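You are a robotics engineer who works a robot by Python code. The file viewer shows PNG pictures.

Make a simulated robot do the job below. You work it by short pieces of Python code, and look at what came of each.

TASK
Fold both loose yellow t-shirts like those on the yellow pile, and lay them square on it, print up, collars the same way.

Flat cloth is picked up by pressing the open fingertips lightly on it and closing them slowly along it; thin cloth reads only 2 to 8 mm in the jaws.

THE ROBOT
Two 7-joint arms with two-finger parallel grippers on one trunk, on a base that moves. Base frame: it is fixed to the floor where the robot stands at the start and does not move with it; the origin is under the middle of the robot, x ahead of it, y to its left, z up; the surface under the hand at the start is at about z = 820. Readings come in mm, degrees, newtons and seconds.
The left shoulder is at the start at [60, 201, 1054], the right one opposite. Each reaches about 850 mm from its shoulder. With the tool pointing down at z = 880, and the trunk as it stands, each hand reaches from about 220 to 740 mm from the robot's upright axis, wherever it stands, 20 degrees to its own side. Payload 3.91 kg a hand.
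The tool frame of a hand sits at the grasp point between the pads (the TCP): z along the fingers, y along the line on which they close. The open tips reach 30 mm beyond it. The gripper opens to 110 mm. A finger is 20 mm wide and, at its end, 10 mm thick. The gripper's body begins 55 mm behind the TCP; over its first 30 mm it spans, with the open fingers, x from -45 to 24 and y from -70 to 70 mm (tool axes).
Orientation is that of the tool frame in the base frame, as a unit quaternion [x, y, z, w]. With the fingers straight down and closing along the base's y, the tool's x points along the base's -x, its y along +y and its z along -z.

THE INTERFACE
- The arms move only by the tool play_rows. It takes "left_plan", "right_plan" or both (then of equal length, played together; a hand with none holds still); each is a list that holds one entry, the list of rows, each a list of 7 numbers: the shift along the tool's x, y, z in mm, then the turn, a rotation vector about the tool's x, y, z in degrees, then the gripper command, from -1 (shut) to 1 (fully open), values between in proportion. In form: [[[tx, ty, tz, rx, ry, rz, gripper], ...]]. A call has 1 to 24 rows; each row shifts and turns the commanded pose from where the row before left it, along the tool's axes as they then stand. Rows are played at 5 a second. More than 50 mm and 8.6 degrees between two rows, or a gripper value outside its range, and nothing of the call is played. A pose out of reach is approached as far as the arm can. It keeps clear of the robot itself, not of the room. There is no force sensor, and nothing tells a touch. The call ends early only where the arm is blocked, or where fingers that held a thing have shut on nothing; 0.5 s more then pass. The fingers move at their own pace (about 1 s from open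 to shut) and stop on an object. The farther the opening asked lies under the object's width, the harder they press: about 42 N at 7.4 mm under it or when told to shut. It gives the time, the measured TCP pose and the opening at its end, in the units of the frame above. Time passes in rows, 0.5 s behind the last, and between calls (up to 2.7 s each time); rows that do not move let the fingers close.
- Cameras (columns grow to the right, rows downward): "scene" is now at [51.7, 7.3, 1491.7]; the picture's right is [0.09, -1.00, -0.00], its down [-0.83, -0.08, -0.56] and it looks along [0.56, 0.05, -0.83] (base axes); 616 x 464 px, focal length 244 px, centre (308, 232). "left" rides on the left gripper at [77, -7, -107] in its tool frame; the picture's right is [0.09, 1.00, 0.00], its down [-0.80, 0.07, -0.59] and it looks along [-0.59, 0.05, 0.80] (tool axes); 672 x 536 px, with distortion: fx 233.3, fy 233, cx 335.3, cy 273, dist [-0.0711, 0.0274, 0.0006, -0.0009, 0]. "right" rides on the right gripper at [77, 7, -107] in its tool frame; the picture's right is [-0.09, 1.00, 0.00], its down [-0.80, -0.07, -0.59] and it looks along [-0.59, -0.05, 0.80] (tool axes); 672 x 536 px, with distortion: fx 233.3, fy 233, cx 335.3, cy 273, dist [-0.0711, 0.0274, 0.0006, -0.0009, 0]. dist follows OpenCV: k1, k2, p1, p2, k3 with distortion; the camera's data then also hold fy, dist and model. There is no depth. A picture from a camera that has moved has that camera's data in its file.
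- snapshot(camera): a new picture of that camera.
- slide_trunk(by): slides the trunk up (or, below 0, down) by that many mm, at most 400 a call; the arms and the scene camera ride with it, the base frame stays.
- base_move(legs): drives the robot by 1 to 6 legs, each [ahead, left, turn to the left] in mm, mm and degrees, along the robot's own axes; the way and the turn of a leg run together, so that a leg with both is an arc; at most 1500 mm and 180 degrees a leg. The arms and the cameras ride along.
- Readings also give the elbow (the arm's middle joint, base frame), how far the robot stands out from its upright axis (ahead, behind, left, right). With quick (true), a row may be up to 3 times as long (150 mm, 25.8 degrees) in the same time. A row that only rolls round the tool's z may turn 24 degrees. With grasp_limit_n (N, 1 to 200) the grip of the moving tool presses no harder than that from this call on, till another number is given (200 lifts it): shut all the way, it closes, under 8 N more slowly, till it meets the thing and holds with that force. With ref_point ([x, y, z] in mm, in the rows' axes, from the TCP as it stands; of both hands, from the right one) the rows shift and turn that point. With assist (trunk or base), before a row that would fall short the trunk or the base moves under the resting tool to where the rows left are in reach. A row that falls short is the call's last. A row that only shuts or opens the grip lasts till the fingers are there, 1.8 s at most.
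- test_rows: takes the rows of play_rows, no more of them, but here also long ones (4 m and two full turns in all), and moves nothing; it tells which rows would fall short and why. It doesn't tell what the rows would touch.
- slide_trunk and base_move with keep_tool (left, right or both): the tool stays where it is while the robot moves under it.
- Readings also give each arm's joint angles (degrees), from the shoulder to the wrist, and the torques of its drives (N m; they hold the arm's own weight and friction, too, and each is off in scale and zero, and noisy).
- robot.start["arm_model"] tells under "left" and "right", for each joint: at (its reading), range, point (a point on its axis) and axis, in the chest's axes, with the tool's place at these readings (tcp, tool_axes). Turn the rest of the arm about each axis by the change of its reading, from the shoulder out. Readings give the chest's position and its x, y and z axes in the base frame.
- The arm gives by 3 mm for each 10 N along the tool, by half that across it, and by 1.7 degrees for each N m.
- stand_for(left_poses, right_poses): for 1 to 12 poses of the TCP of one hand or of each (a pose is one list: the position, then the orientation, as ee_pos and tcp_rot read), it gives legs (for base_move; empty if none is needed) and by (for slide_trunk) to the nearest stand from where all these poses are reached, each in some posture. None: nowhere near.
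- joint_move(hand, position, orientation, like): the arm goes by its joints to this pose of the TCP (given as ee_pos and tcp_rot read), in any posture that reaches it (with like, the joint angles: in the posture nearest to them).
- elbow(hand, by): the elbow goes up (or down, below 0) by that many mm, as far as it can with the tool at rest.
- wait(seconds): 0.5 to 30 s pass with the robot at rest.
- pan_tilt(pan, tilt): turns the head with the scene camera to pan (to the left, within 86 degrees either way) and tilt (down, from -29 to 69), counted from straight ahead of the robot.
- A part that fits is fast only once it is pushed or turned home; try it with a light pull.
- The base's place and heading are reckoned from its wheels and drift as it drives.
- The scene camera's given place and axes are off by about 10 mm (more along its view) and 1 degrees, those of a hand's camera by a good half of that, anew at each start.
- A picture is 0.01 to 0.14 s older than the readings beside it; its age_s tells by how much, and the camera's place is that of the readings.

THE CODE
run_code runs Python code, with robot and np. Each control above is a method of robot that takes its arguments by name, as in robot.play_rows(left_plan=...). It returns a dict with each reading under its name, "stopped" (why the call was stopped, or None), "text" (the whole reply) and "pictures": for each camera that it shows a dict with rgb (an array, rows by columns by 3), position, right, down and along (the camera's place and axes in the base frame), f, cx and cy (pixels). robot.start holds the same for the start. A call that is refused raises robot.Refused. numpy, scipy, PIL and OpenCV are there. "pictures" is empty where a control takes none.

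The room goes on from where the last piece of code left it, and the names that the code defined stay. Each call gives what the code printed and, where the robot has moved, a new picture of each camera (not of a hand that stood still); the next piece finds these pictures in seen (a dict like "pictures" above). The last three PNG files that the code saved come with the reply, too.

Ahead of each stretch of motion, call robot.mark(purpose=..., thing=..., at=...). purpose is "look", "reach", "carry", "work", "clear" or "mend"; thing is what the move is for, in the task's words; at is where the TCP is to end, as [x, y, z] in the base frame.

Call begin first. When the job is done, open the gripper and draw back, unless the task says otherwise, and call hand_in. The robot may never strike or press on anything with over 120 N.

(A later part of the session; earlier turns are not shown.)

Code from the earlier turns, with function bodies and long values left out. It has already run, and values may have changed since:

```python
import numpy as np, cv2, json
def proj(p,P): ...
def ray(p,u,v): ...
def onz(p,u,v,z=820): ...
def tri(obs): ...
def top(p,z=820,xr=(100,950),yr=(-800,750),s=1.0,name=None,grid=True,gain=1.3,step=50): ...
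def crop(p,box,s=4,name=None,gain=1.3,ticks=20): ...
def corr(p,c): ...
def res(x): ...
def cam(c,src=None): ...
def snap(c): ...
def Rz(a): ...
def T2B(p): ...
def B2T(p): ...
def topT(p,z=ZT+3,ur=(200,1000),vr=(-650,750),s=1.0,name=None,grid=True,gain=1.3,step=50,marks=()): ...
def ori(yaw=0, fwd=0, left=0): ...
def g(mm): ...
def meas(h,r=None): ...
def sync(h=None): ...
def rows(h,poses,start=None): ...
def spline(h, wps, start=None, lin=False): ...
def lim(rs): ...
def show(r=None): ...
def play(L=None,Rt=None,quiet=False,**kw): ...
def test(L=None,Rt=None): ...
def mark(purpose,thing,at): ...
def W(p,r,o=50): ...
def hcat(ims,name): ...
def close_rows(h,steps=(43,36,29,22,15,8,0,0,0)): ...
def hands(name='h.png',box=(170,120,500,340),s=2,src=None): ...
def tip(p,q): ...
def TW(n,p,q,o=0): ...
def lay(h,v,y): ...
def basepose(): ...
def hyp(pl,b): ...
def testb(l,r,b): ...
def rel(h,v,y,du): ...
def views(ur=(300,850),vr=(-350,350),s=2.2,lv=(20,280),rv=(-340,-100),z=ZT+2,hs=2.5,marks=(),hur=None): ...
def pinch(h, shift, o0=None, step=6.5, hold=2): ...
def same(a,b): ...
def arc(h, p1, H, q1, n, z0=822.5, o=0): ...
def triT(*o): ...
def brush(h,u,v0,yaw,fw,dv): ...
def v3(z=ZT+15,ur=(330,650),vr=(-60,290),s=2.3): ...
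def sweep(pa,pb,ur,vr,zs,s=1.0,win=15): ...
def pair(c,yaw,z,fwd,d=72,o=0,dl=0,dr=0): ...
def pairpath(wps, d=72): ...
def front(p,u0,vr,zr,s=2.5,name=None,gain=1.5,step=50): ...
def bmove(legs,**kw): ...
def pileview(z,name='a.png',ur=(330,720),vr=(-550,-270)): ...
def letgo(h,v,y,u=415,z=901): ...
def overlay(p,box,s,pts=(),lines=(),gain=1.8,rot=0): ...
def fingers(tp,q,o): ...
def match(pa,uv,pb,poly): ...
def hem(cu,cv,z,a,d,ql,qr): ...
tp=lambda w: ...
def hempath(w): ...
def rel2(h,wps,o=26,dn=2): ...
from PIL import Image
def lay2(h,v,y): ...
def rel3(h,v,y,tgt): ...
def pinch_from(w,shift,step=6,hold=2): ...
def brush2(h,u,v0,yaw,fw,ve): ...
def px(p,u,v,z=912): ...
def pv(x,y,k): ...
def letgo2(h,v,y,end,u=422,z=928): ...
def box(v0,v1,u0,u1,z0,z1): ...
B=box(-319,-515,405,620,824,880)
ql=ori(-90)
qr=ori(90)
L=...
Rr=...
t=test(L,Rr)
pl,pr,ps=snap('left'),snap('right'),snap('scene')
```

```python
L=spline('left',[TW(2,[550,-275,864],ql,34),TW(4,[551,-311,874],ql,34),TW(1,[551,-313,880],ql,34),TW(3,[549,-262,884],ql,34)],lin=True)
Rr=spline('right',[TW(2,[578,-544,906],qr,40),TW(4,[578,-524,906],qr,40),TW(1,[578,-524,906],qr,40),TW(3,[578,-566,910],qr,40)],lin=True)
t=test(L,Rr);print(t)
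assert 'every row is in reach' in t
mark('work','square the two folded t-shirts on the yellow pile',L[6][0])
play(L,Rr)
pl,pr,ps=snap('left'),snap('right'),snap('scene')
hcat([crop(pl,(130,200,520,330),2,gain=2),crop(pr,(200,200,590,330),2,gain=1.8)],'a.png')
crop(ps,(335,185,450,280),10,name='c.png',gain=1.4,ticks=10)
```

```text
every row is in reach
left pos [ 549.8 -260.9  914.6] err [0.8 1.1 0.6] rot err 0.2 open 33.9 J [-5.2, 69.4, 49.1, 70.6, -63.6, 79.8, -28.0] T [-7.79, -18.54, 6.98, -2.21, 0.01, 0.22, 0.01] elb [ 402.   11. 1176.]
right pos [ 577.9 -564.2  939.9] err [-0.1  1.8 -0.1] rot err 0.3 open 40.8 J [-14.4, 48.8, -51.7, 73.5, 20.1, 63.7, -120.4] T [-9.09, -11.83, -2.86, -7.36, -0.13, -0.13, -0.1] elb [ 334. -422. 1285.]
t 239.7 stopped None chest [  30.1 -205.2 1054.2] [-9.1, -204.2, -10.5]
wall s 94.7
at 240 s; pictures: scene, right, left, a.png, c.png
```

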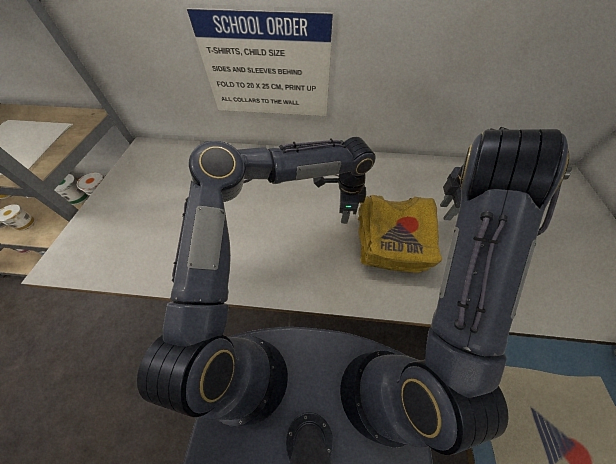

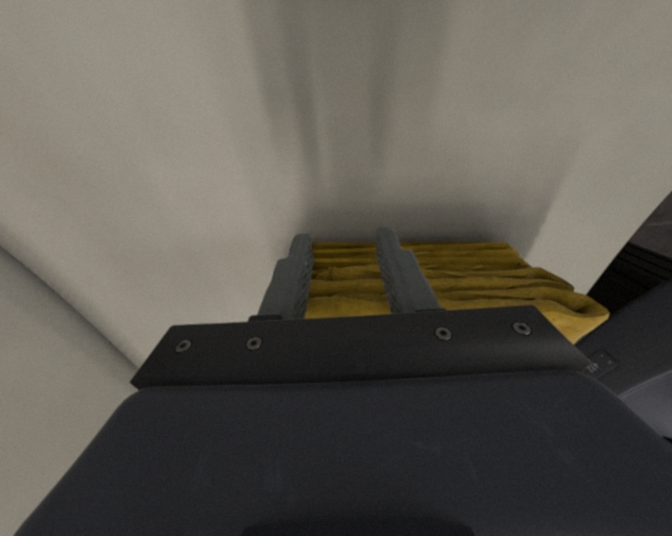

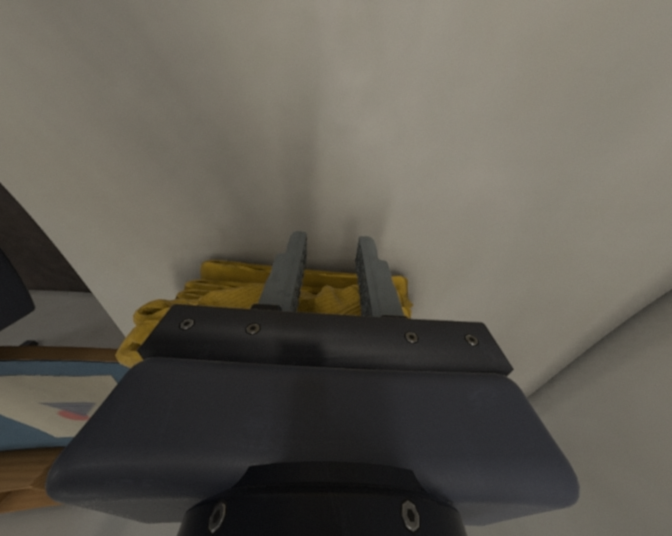

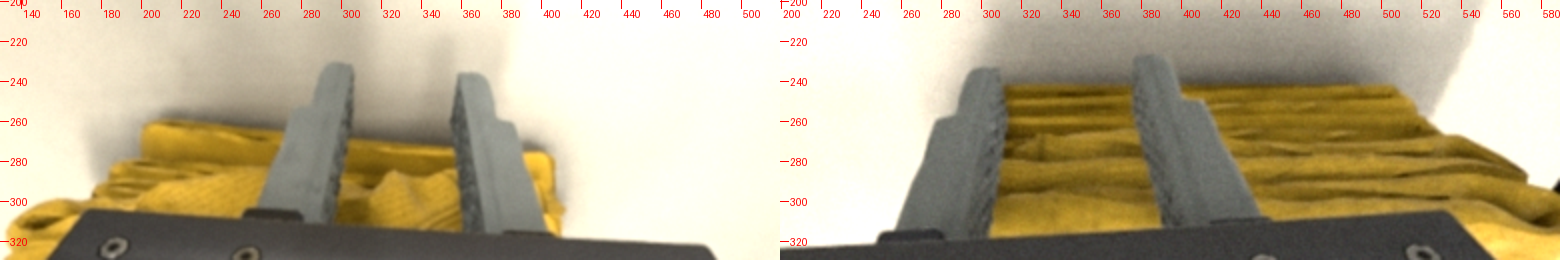

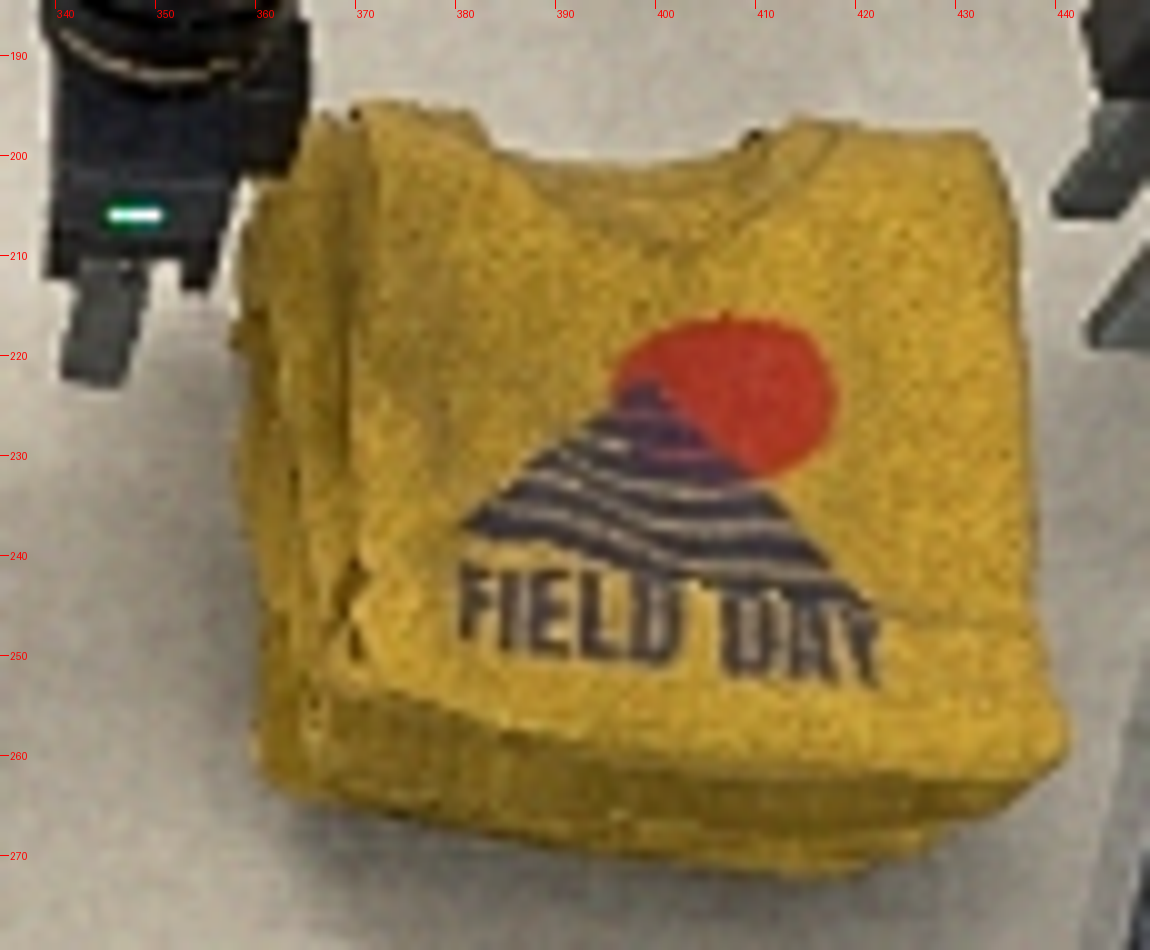

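```python
f2=lambda p,q,z: tuple(np.round(B2T(onz(p,*q,z))[:2]).astype(int).tolist())
print('lump1',triT((ps,357.8,218.5),(pl,322,285)),'lump2',triT((ps,359,208),(pl,353,284)))
for z in (875,890,905): print(z,'L',[f2(ps,q,z) for q in [(358,218),(359,207),(358,232),(360,243),(364,199),(361,222),(364,240)]])
for z in (920,930): print(z,'R',[f2(ps,q,z) for q in [(433,199),(436,207),(437,225),(438,240),(441,258),(369,195),(369.5,225),(369,248),(400,260),(415,196),(381,196)]])
crop(pl,(120,250,420,370),4,name='a.png',gain=2.2,ticks=10)
crop(pr,(300,230,620,345),4,name='b.png',gain=2.0,ticks=10)
topT(ps,z=925,ur=(340,680),vr=(-560,-270),s=3,name='c.png',gain=1.4,step=20)
```

```text
lump1 (array([ 546.4, -301.8,  885.8]), np.float64(2.3)) lump2 (array([ 573.9, -299.5,  894.4]), np.float64(10.7))
875 L [(559, -306), (604, -310), (505, -305), (467, -311), (640, -327), (544, -315), (478, -323)]
890 L [(547, -303), (591, -307), (495, -303), (457, -308), (627, -324), (533, -312), (469, -320)]
905 L [(536, -301), (579, -304), (485, -300), (448, -305), (613, -320), (522, -309), (459, -317)]
920 R [(621, -530), (589, -533), (521, -524), (470, -517), (414, -514), (618, -333), (502, -331), (425, -327), (397, -406), (628, -476), (618, -371)]
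930 R [(612, -524), (580, -528), (514, -518), (463, -512), (408, -509), (609, -331), (495, -328), (419, -324), (391, -403), (619, -472), (608, -368)]
at 240 s; pictures: a.png, b.png, c.png
```

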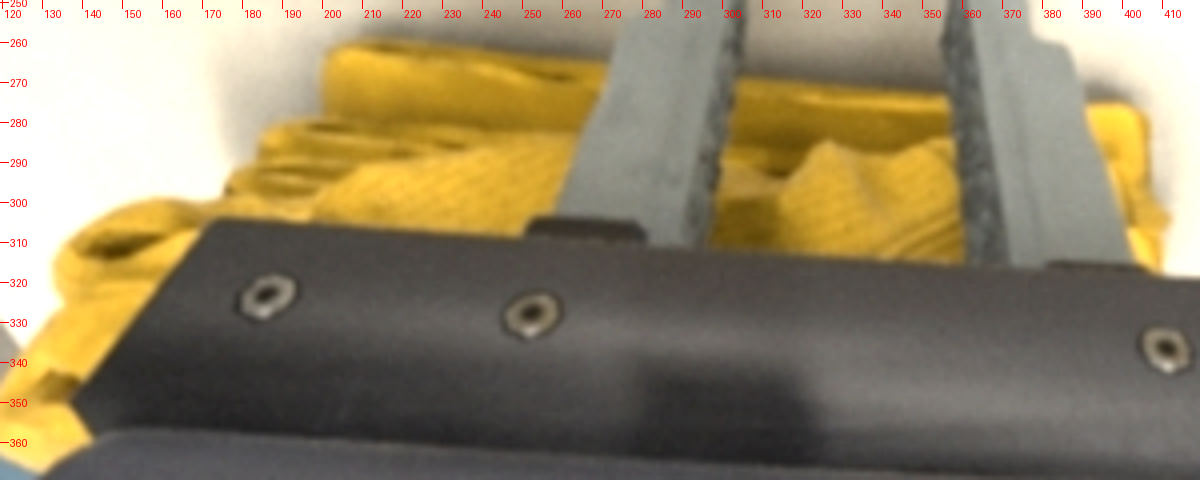

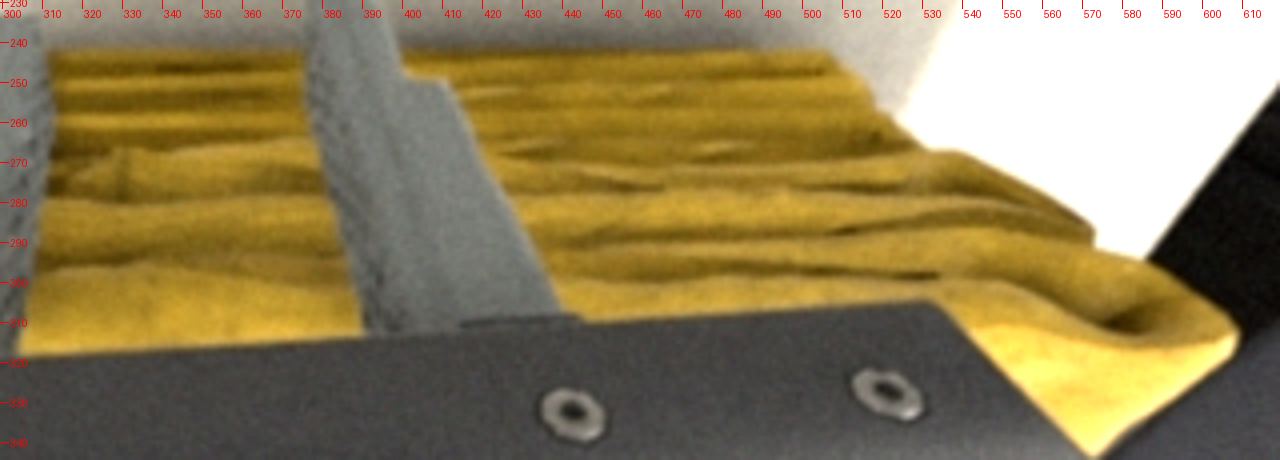

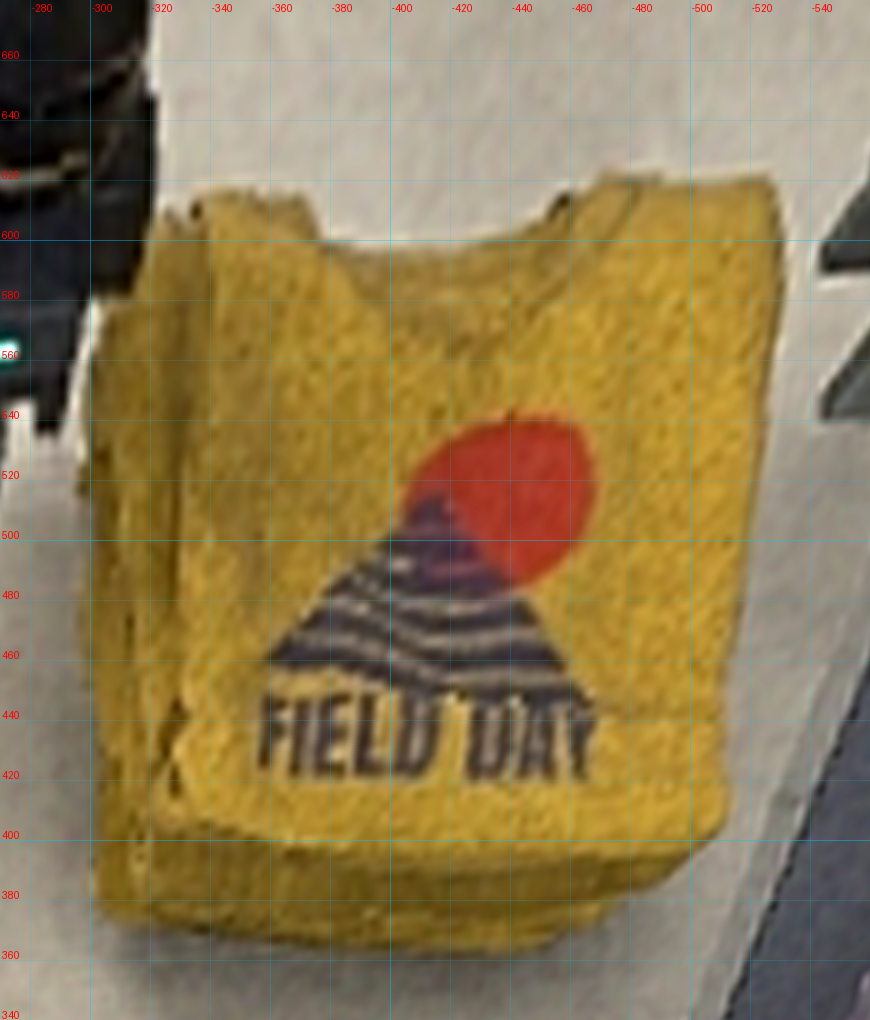

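```python
L=spline('left',[TW(2,[522,-282,868],ql,42),TW(4,[522,-313,876],ql,42),TW(1,[522,-314,882],ql,42),TW(3,[522,-266,890],ql,42)],lin=True)
Rr=spline('right',[TW(2,[566,-546,888],qr,50),TW(4,[566,-522,888],qr,50),TW(1,[566,-522,890],qr,50),TW(3,[566,-562,896],qr,50)],lin=True)
L2=spline('left',[TW(3,[505,-250,975],ori(-90,3),55),TW(4,[470,-235,1050],ori(-90,8),70)],start=L[-1])
R2=spline('right',[TW(3,[545,-578,980],ori(90,3),58),TW(4,[490,-590,1050],ori(90,8),70)],start=Rr[-1])
t=test(L+L2,Rr+R2);print(t,lim(rows('left',L+L2)),lim(rows('right',Rr+R2)))
assert 'every row is in reach' in t
mark('work','square the two folded t-shirts on the yellow pile',L[6][0])
play(L,Rr,quiet=True)
mark('clear','yellow pile with the two folded t-shirts',L2[-1][0])
play(L2,R2)
pl,pr,ps=snap('left'),snap('right'),snap('scene')
hcat([crop(pl,(230,180,460,325),3,gain=1.9),crop(pr,(220,180,450,325),3,gain=1.8)],'a.png')
crop(ps,(335,185,450,280),10,name='c.png',gain=1.4,ticks=10)
pileview(925,name='b.png')
```

```text
every row is in reach [32.4  1.3] [32.5  1.3]
left pos [ 466.  -234.3 1080.2] err [0.2 0.7 0.5] rot err 0.3 open 69.9 J [-4.6, 45.6, 59.0, 85.8, -54.9, 87.4, -20.0] T [-5.94, -14.12, 6.06, -3.69, -0.19, 0.11, 0.04] elb [ 328.   60. 1282.]
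right pos [ 485.7 -587.2 1079.6] err [-0.2  2.8 -0.1] rot err 0.1 open 69.6 J [-34.5, 21.8, -65.5, 87.5, 6.4, 66.4, -119.5] T [-5.0, -3.87, -0.18, -9.06, -0.07, -0.16, -0.1] elb [ 191. -446. 1373.]
t 244.9 stopped None chest [  29.2 -205.  1053.2] [-9.1, -204.2, -10.5]
wall s 22.2
at 245 s; pictures: scene, right, left, a.png, c.png, b.png
```

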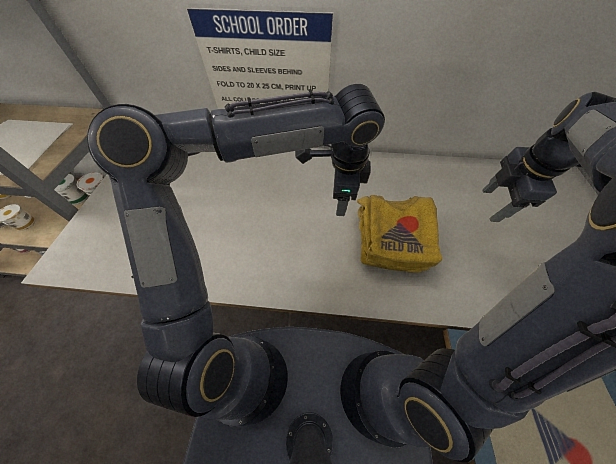

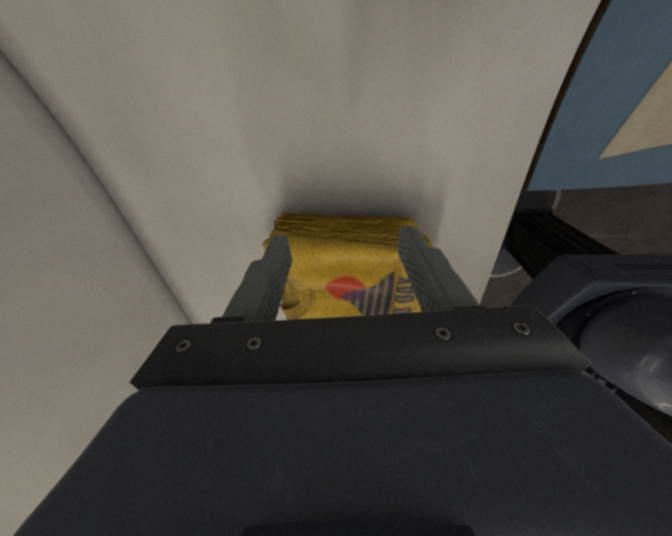

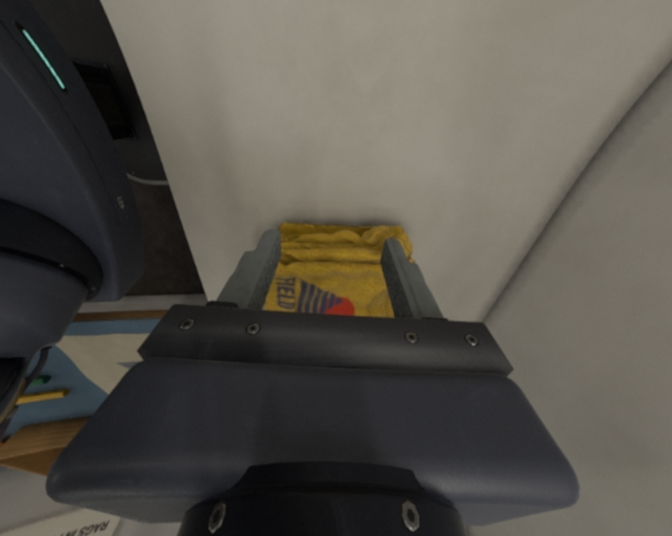

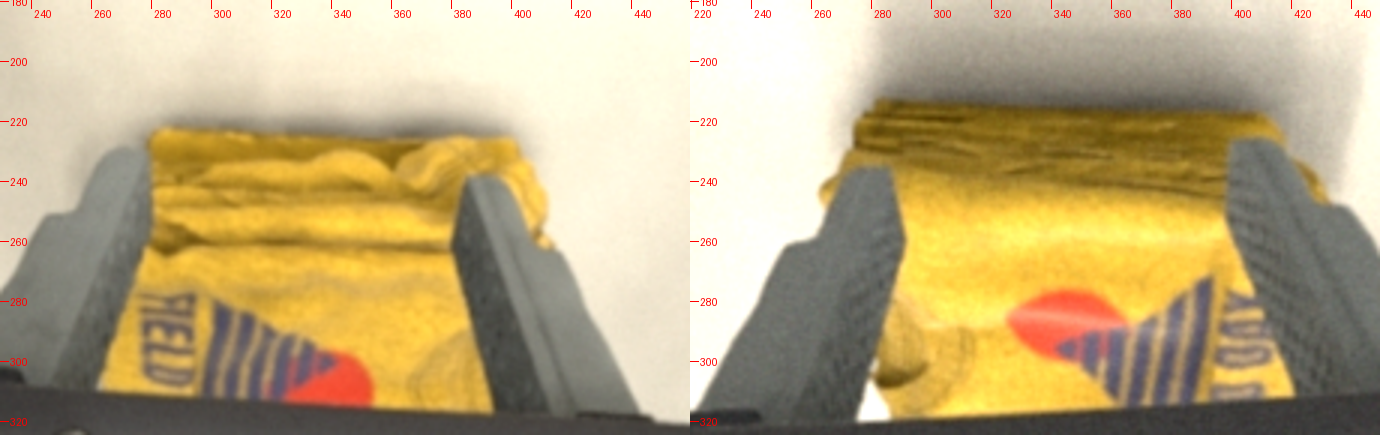

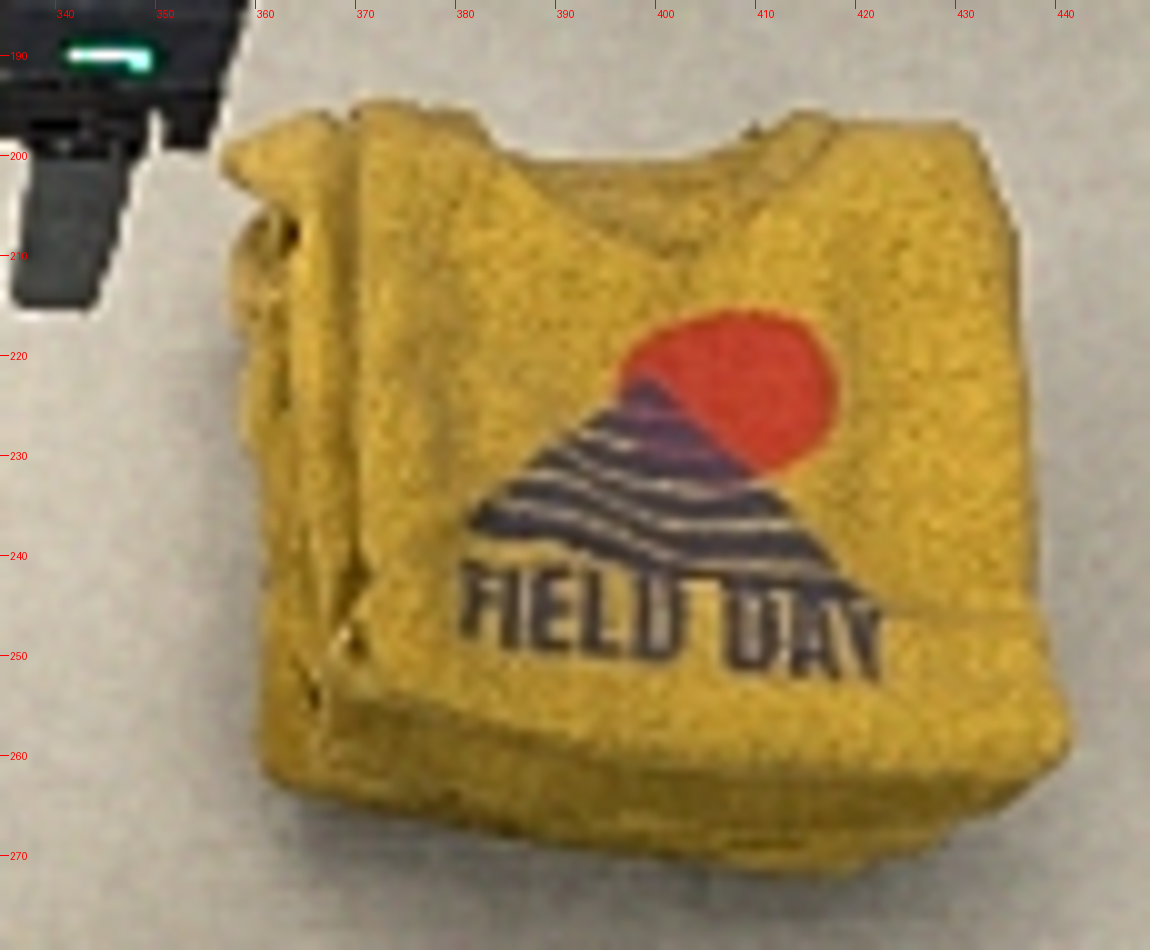

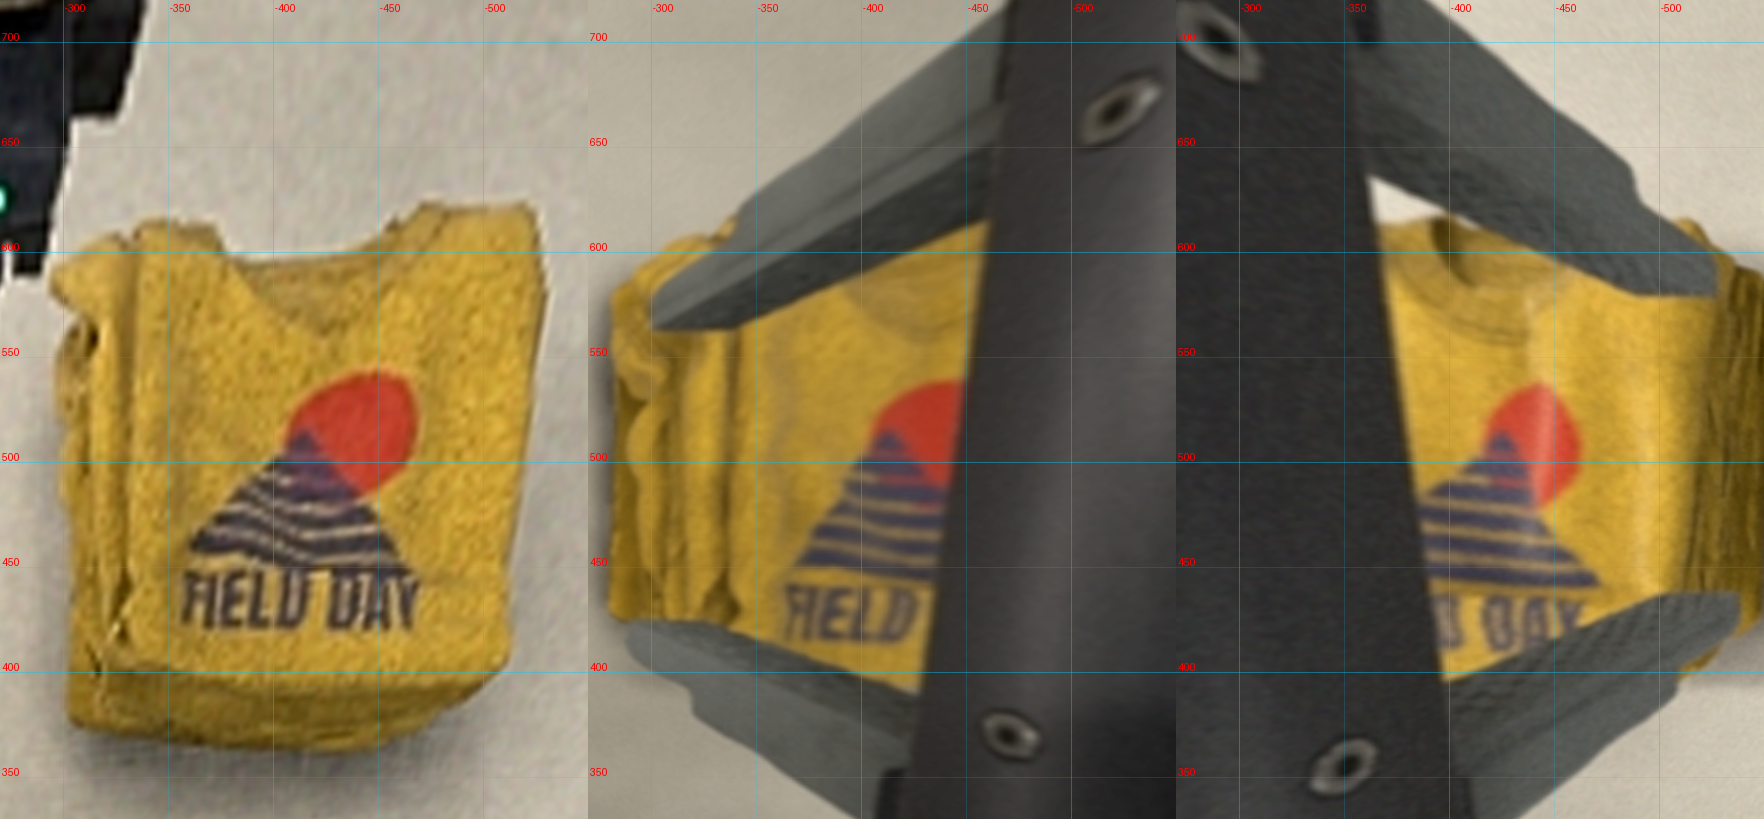

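```python
crop(pl,(340,205,430,290),12,name='a.png',gain=1.9,ticks=10)
crop(ps,(345,185,400,235),20,name='c.png',gain=1.4,ticks=5)
print('corner',match(ps,(357,200),pl,[(398,228),(404,231),(409,238),(411,248)]))
print('lump2',match(ps,(358,211),pl,[(365,232),(375,227),(386,225)]))
print('shoulderR',triT((ps,431,197),(pr,263,245)))
print('sunR',triT((ps,418,224),(pr,346,276)))
print('apex',triT((ps,398.5,222),(pl,342,298),(pr,341,296)))
print('baseL',triT((ps,381,237),(pl,301,278)))
print('baseR',triT((ps,422,245),(pr,394,270)))
```

```text
corner (np.float64(0.0), array([ 594.82, -296.02,  917.37]), array([405.63, 233.28]))
lump2 (np.float64(1.0), array([ 581.19, -304.07,  878.72]), array([386., 225.]))
shoulderR (array([ 612.1, -517.1,  933.8]), np.float64(1.1))
sunR (array([ 507. , -465.2,  930.9]), np.float64(1.7))
apex (array([ 518.1, -415.6,  917.5]), np.float64(1.1))
baseL (array([ 450.8, -355.5,  938.1]), np.float64(0.1))
baseR (array([ 443. , -470.3,  922.7]), np.float64(2.0))
at 245 s; pictures: a.png, c.png
```

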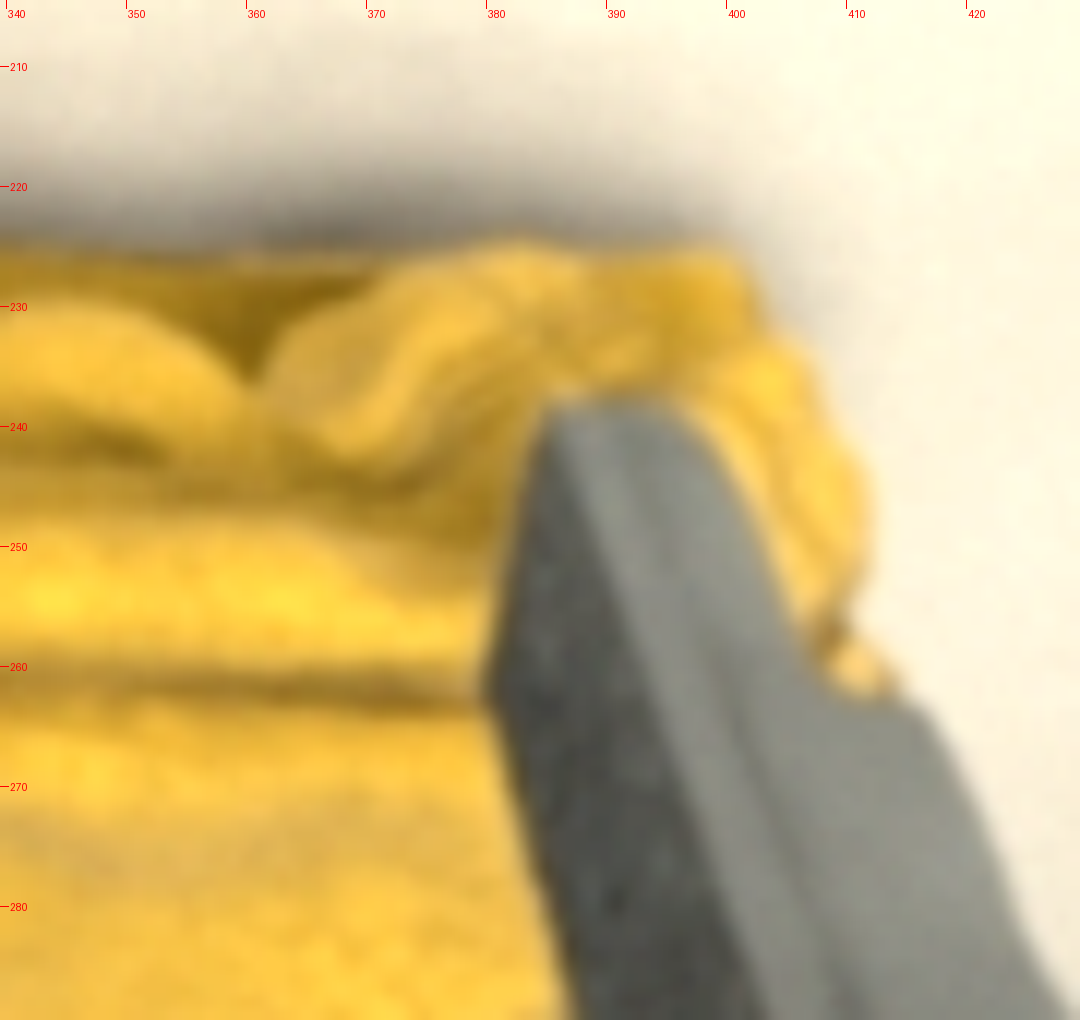

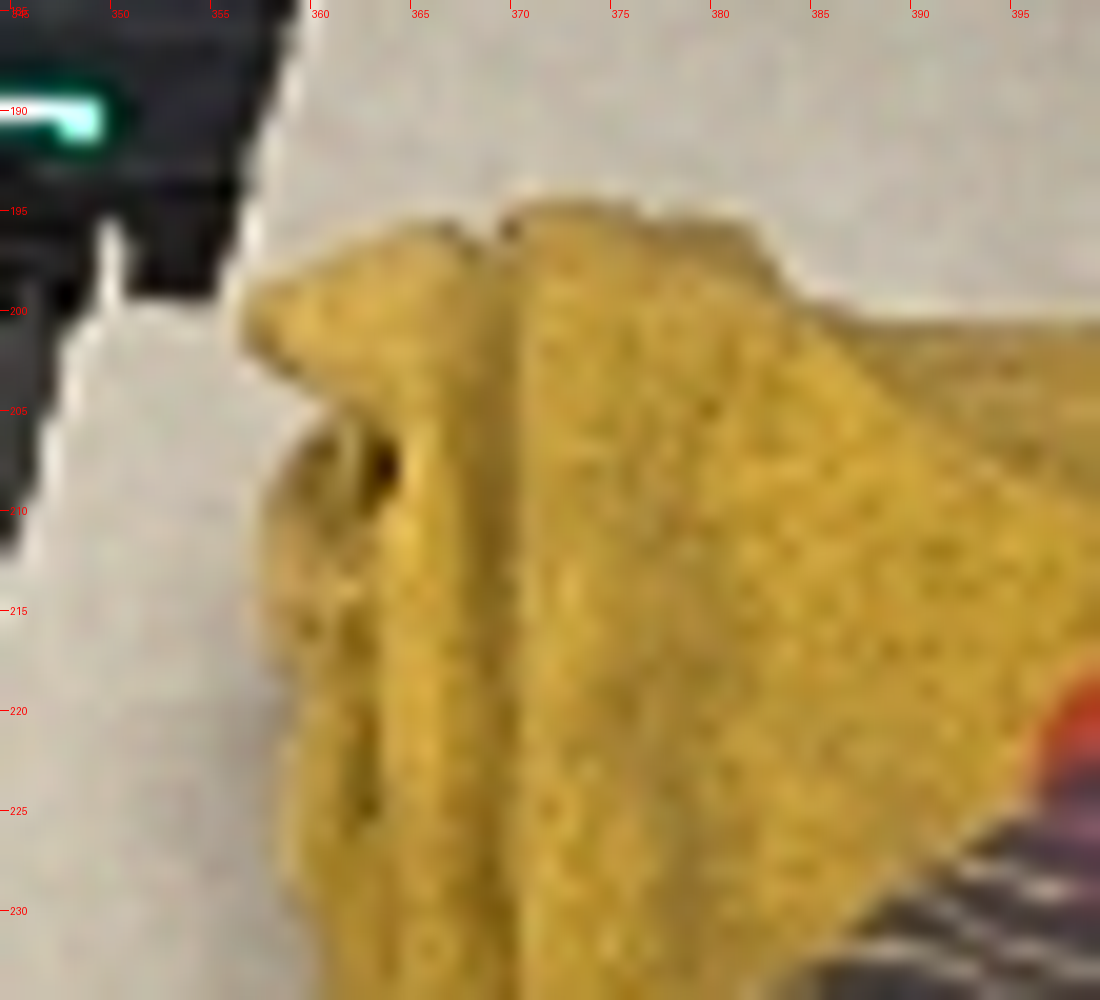

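```python
L=spline('left',[TW(4,[565,-250,955],ori(-90,2),24),TW(3,[590,-268,880],ql,12)])
L+=spline('left',[TW(1,[590,-284,874],ql,12),TW(4,[590,-316,878],ql,12),TW(1,[590,-316,880],ql,12),TW(3,[588,-268,890],ql,12)],start=L[-1],lin=True)
L2=spline('left',[TW(3,[560,-235,975],ori(-90,3),45),TW(4,[500,-190,1050],ori(-90,8),80)],start=L[-1])
t=test(L+L2,None);print(t,lim(rows('left',L+L2)))
assert 'every row is in reach' in t
mark('work','square the hem corner of the top t-shirt on the yellow pile',L[12][0])
play(L,None,quiet=True)
mark('clear','yellow pile with the two folded t-shirts',L2[-1][0])
play(L2,None)
pl,pr,ps=snap('left'),snap('right'),snap('scene')
hcat([crop(pl,(230,200,430,325),4,gain=1.9),crop(pr,(240,200,440,325),4,gain=1.8)],'a.png')
crop(ps,(335,185,450,280),10,name='c.png',gain=1.4,ticks=10)
topT(ps,z=922,ur=(340,680),vr=(-560,-270),s=3,name='b.png',gain=1.4,step=20)
```

```text
every row is in reach [39.5  1.5]
left pos [ 495.6 -188.6 1079.9] err [-0.2  1.4  0.2] rot err 0.3 open 80.1 J [2.6, 44.3, 60.2, 85.1, -55.8, 87.4, -27.0] T [-6.42, -14.19, 6.12, -3.45, -0.11, 0.16, -0.06] elb [ 323.   91. 1277.]
right pos [ 485.7 -587.  1079.6] err [-0.1  3.  -0.1] rot err 0.2 open 69.6 J [-34.5, 21.8, -65.5, 87.4, 6.4, 66.5, -119.5] T [-4.83, -3.77, -0.16, -9.24, -0.01, -0.2, -0.08] elb [ 191. -446. 1372.]
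t 250.5 stopped None chest [  29.1 -204.9 1053.1] [-9.1, -204.2, -10.5]
wall s 15.4
at 250 s; pictures: scene, left, a.png, c.png, b.png
```

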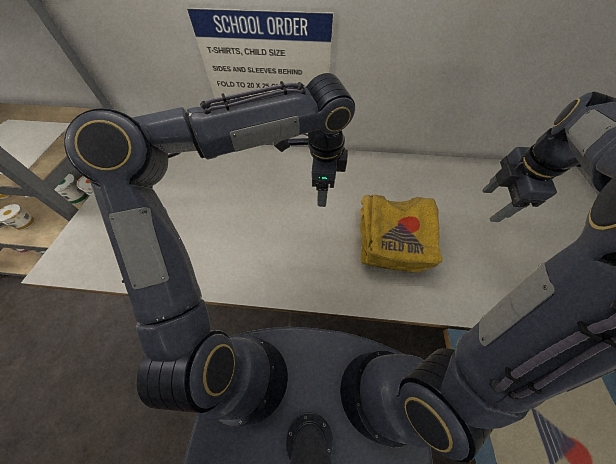

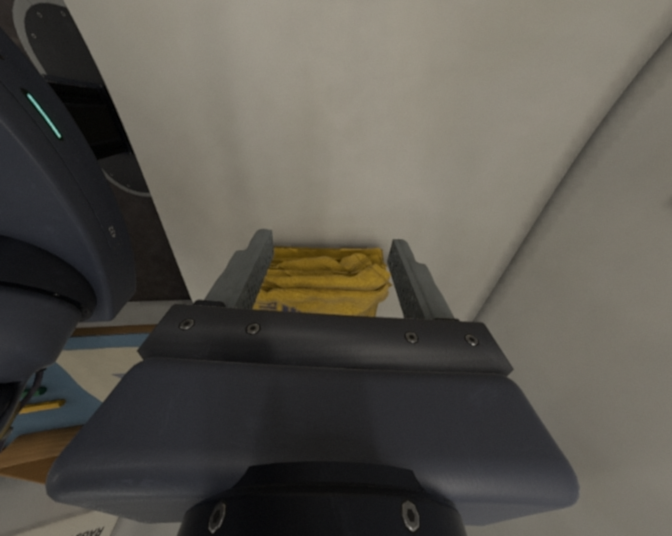

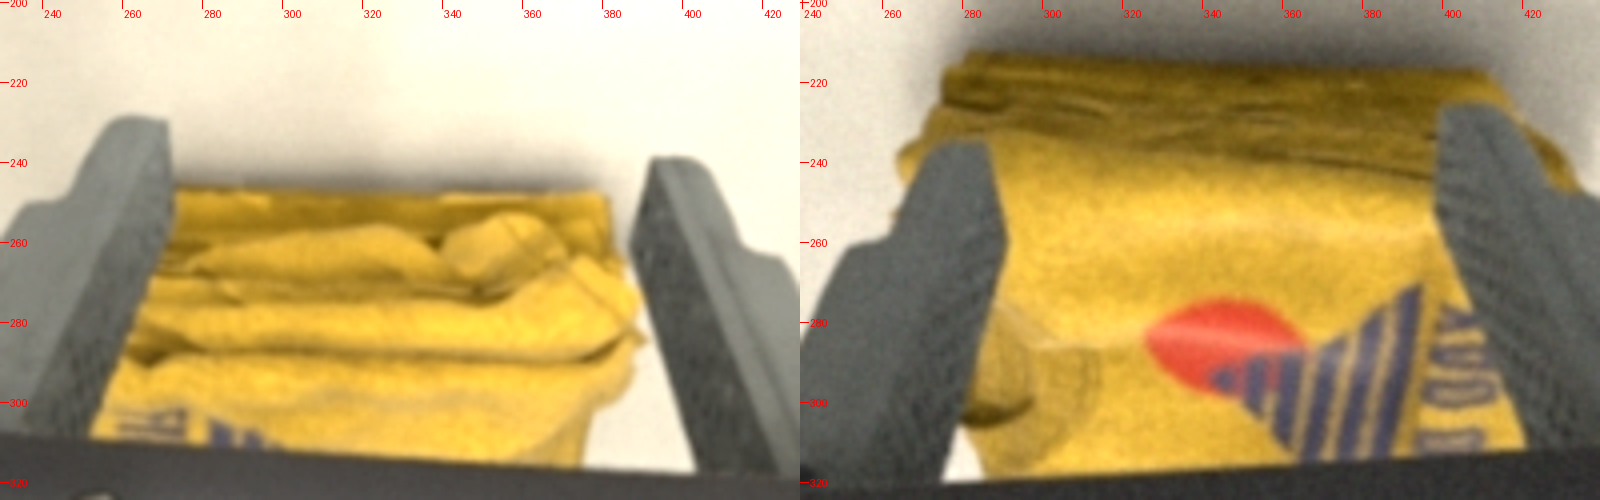

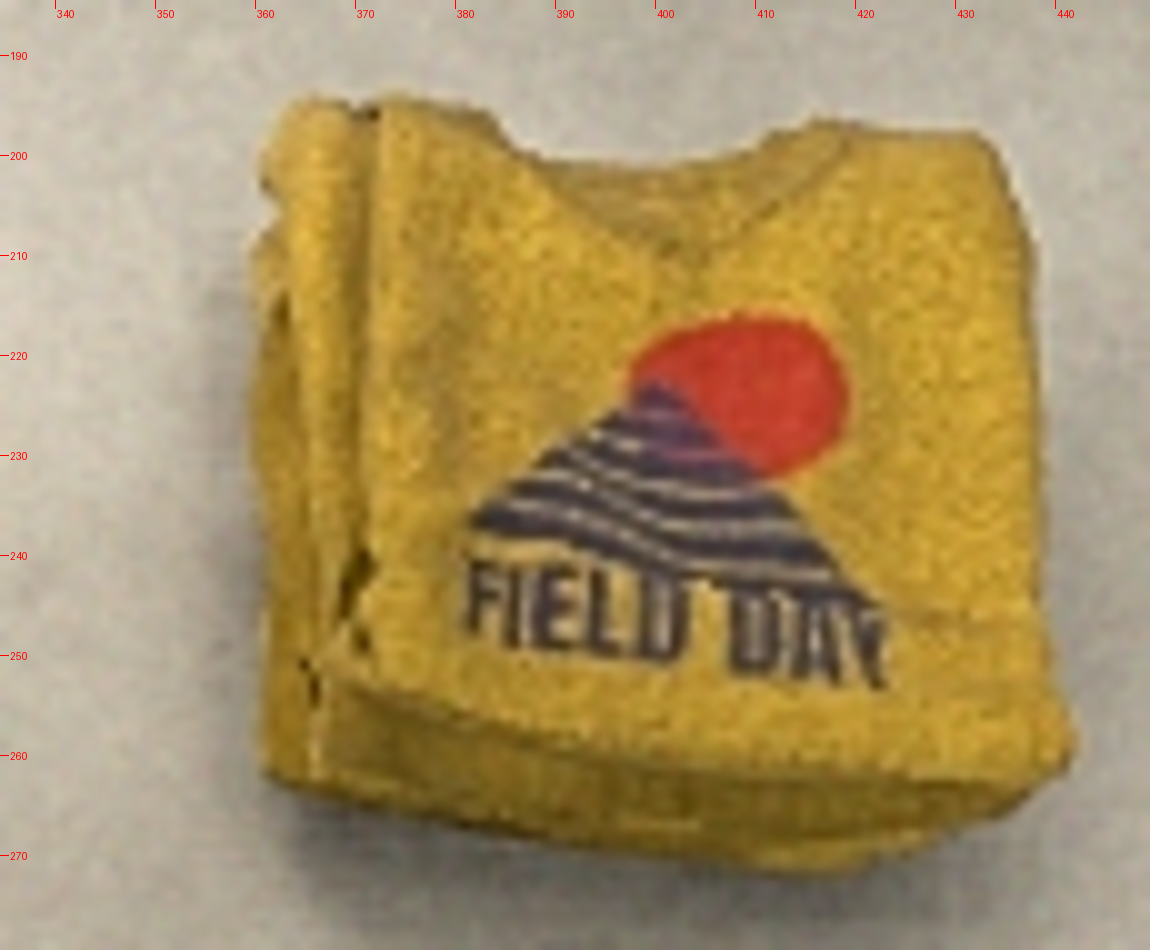

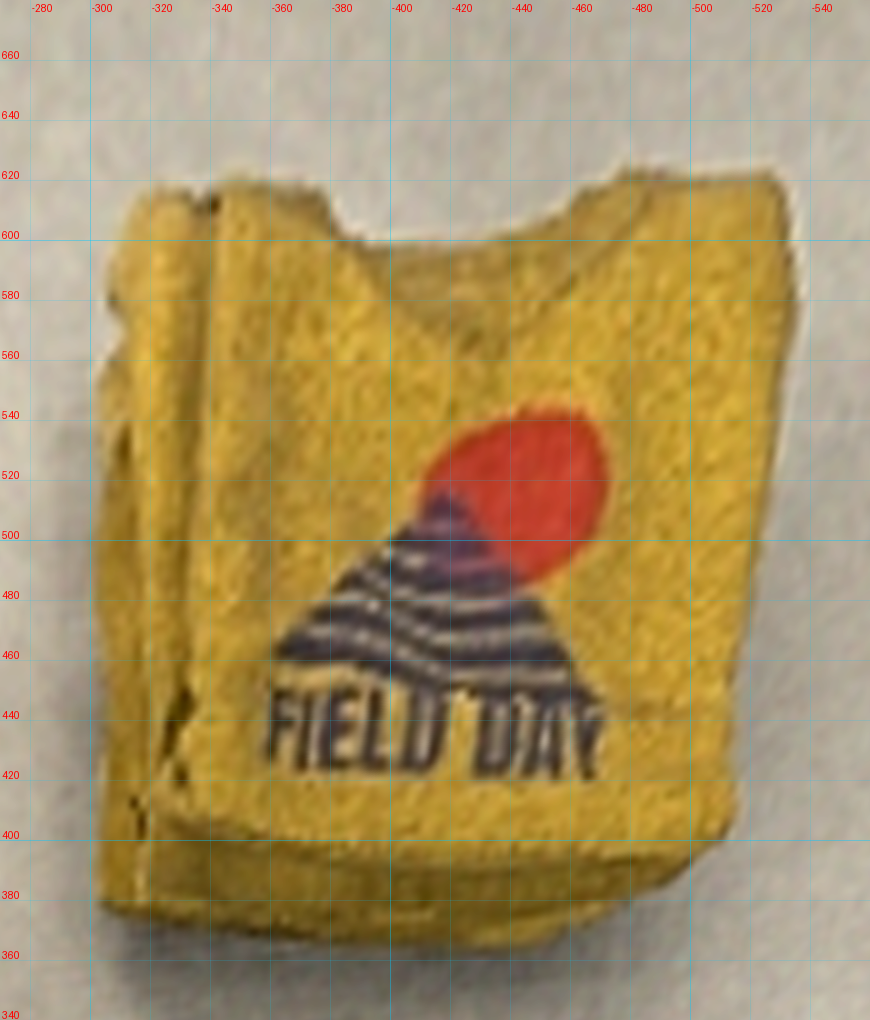

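```python
ps2=snap('scene')
print('change since last picture',np.abs(cv2.GaussianBlur(ps2['rgb'].astype(np.float32),(0,0),1.5)-cv2.GaussianBlur(ps['rgb'].astype(np.float32),(0,0),1.5))[185:280,350:450].max())
print('hem corner',match(ps2,(361,201),pl,[(366,268),(373,263),(381,267),(388,274)]))
print('lump',match(ps2,(360,211),pl,[(342,260),(350,254),(358,253),(366,257)]))
print('shoulderR',triT((ps2,433,198),(pr,264,239)))
print('shoulderL',triT((ps2,373,194.5),(pl,390,284)))
print('nose mid',f2(ps2,(402,261),925),'nose L',f2(ps2,(367,252),925),'nose R',f2(ps2,(442,259),925),'collar',f2(ps2,(416,196.5),918))
Image.fromarray(np.clip(ps2['rgb']*1.3,0,255).astype(np.uint8)).resize((1232,928),Image.LANCZOS).save('s.png')
```

```text
change since last picture 4.3822403
hem corner (np.float64(0.0), array([ 598.26, -309.52,  909.97]), array([378. , 265.5]))
lump (np.float64(0.0), array([ 582.89, -311.54,  879.29]), array([363.6, 255.8]))
shoulderR (array([ 610.4, -523.8,  931. ]), np.float64(1.5))
shoulderL (array([ 627. , -347.3,  911.3]), np.float64(0.5))
nose mid (390, -409) nose L (408, -319) nose R (407, -513) collar (627, -480)
at 250 s; pictures: s.png
```

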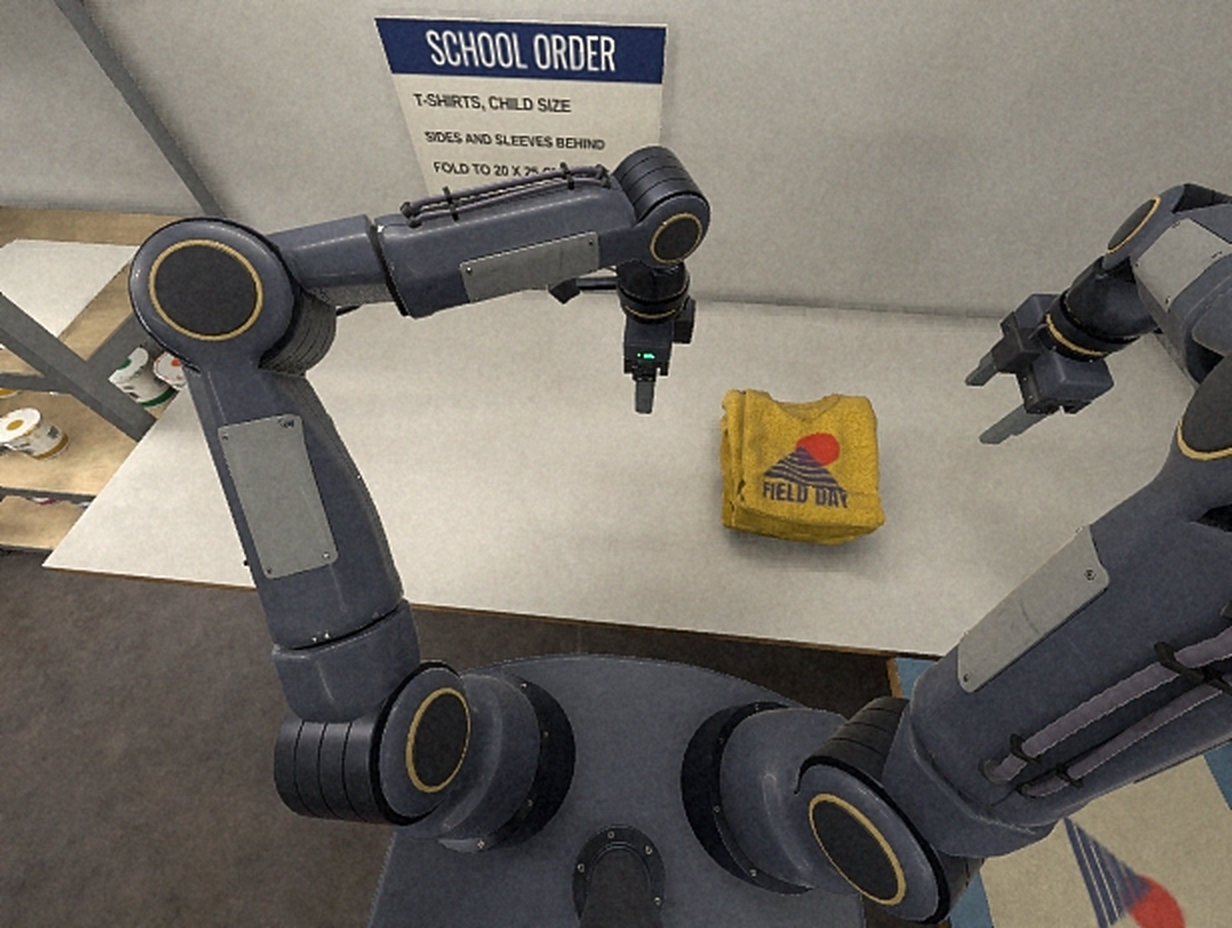

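Request:
hand_in()

```text
Handed in.
```

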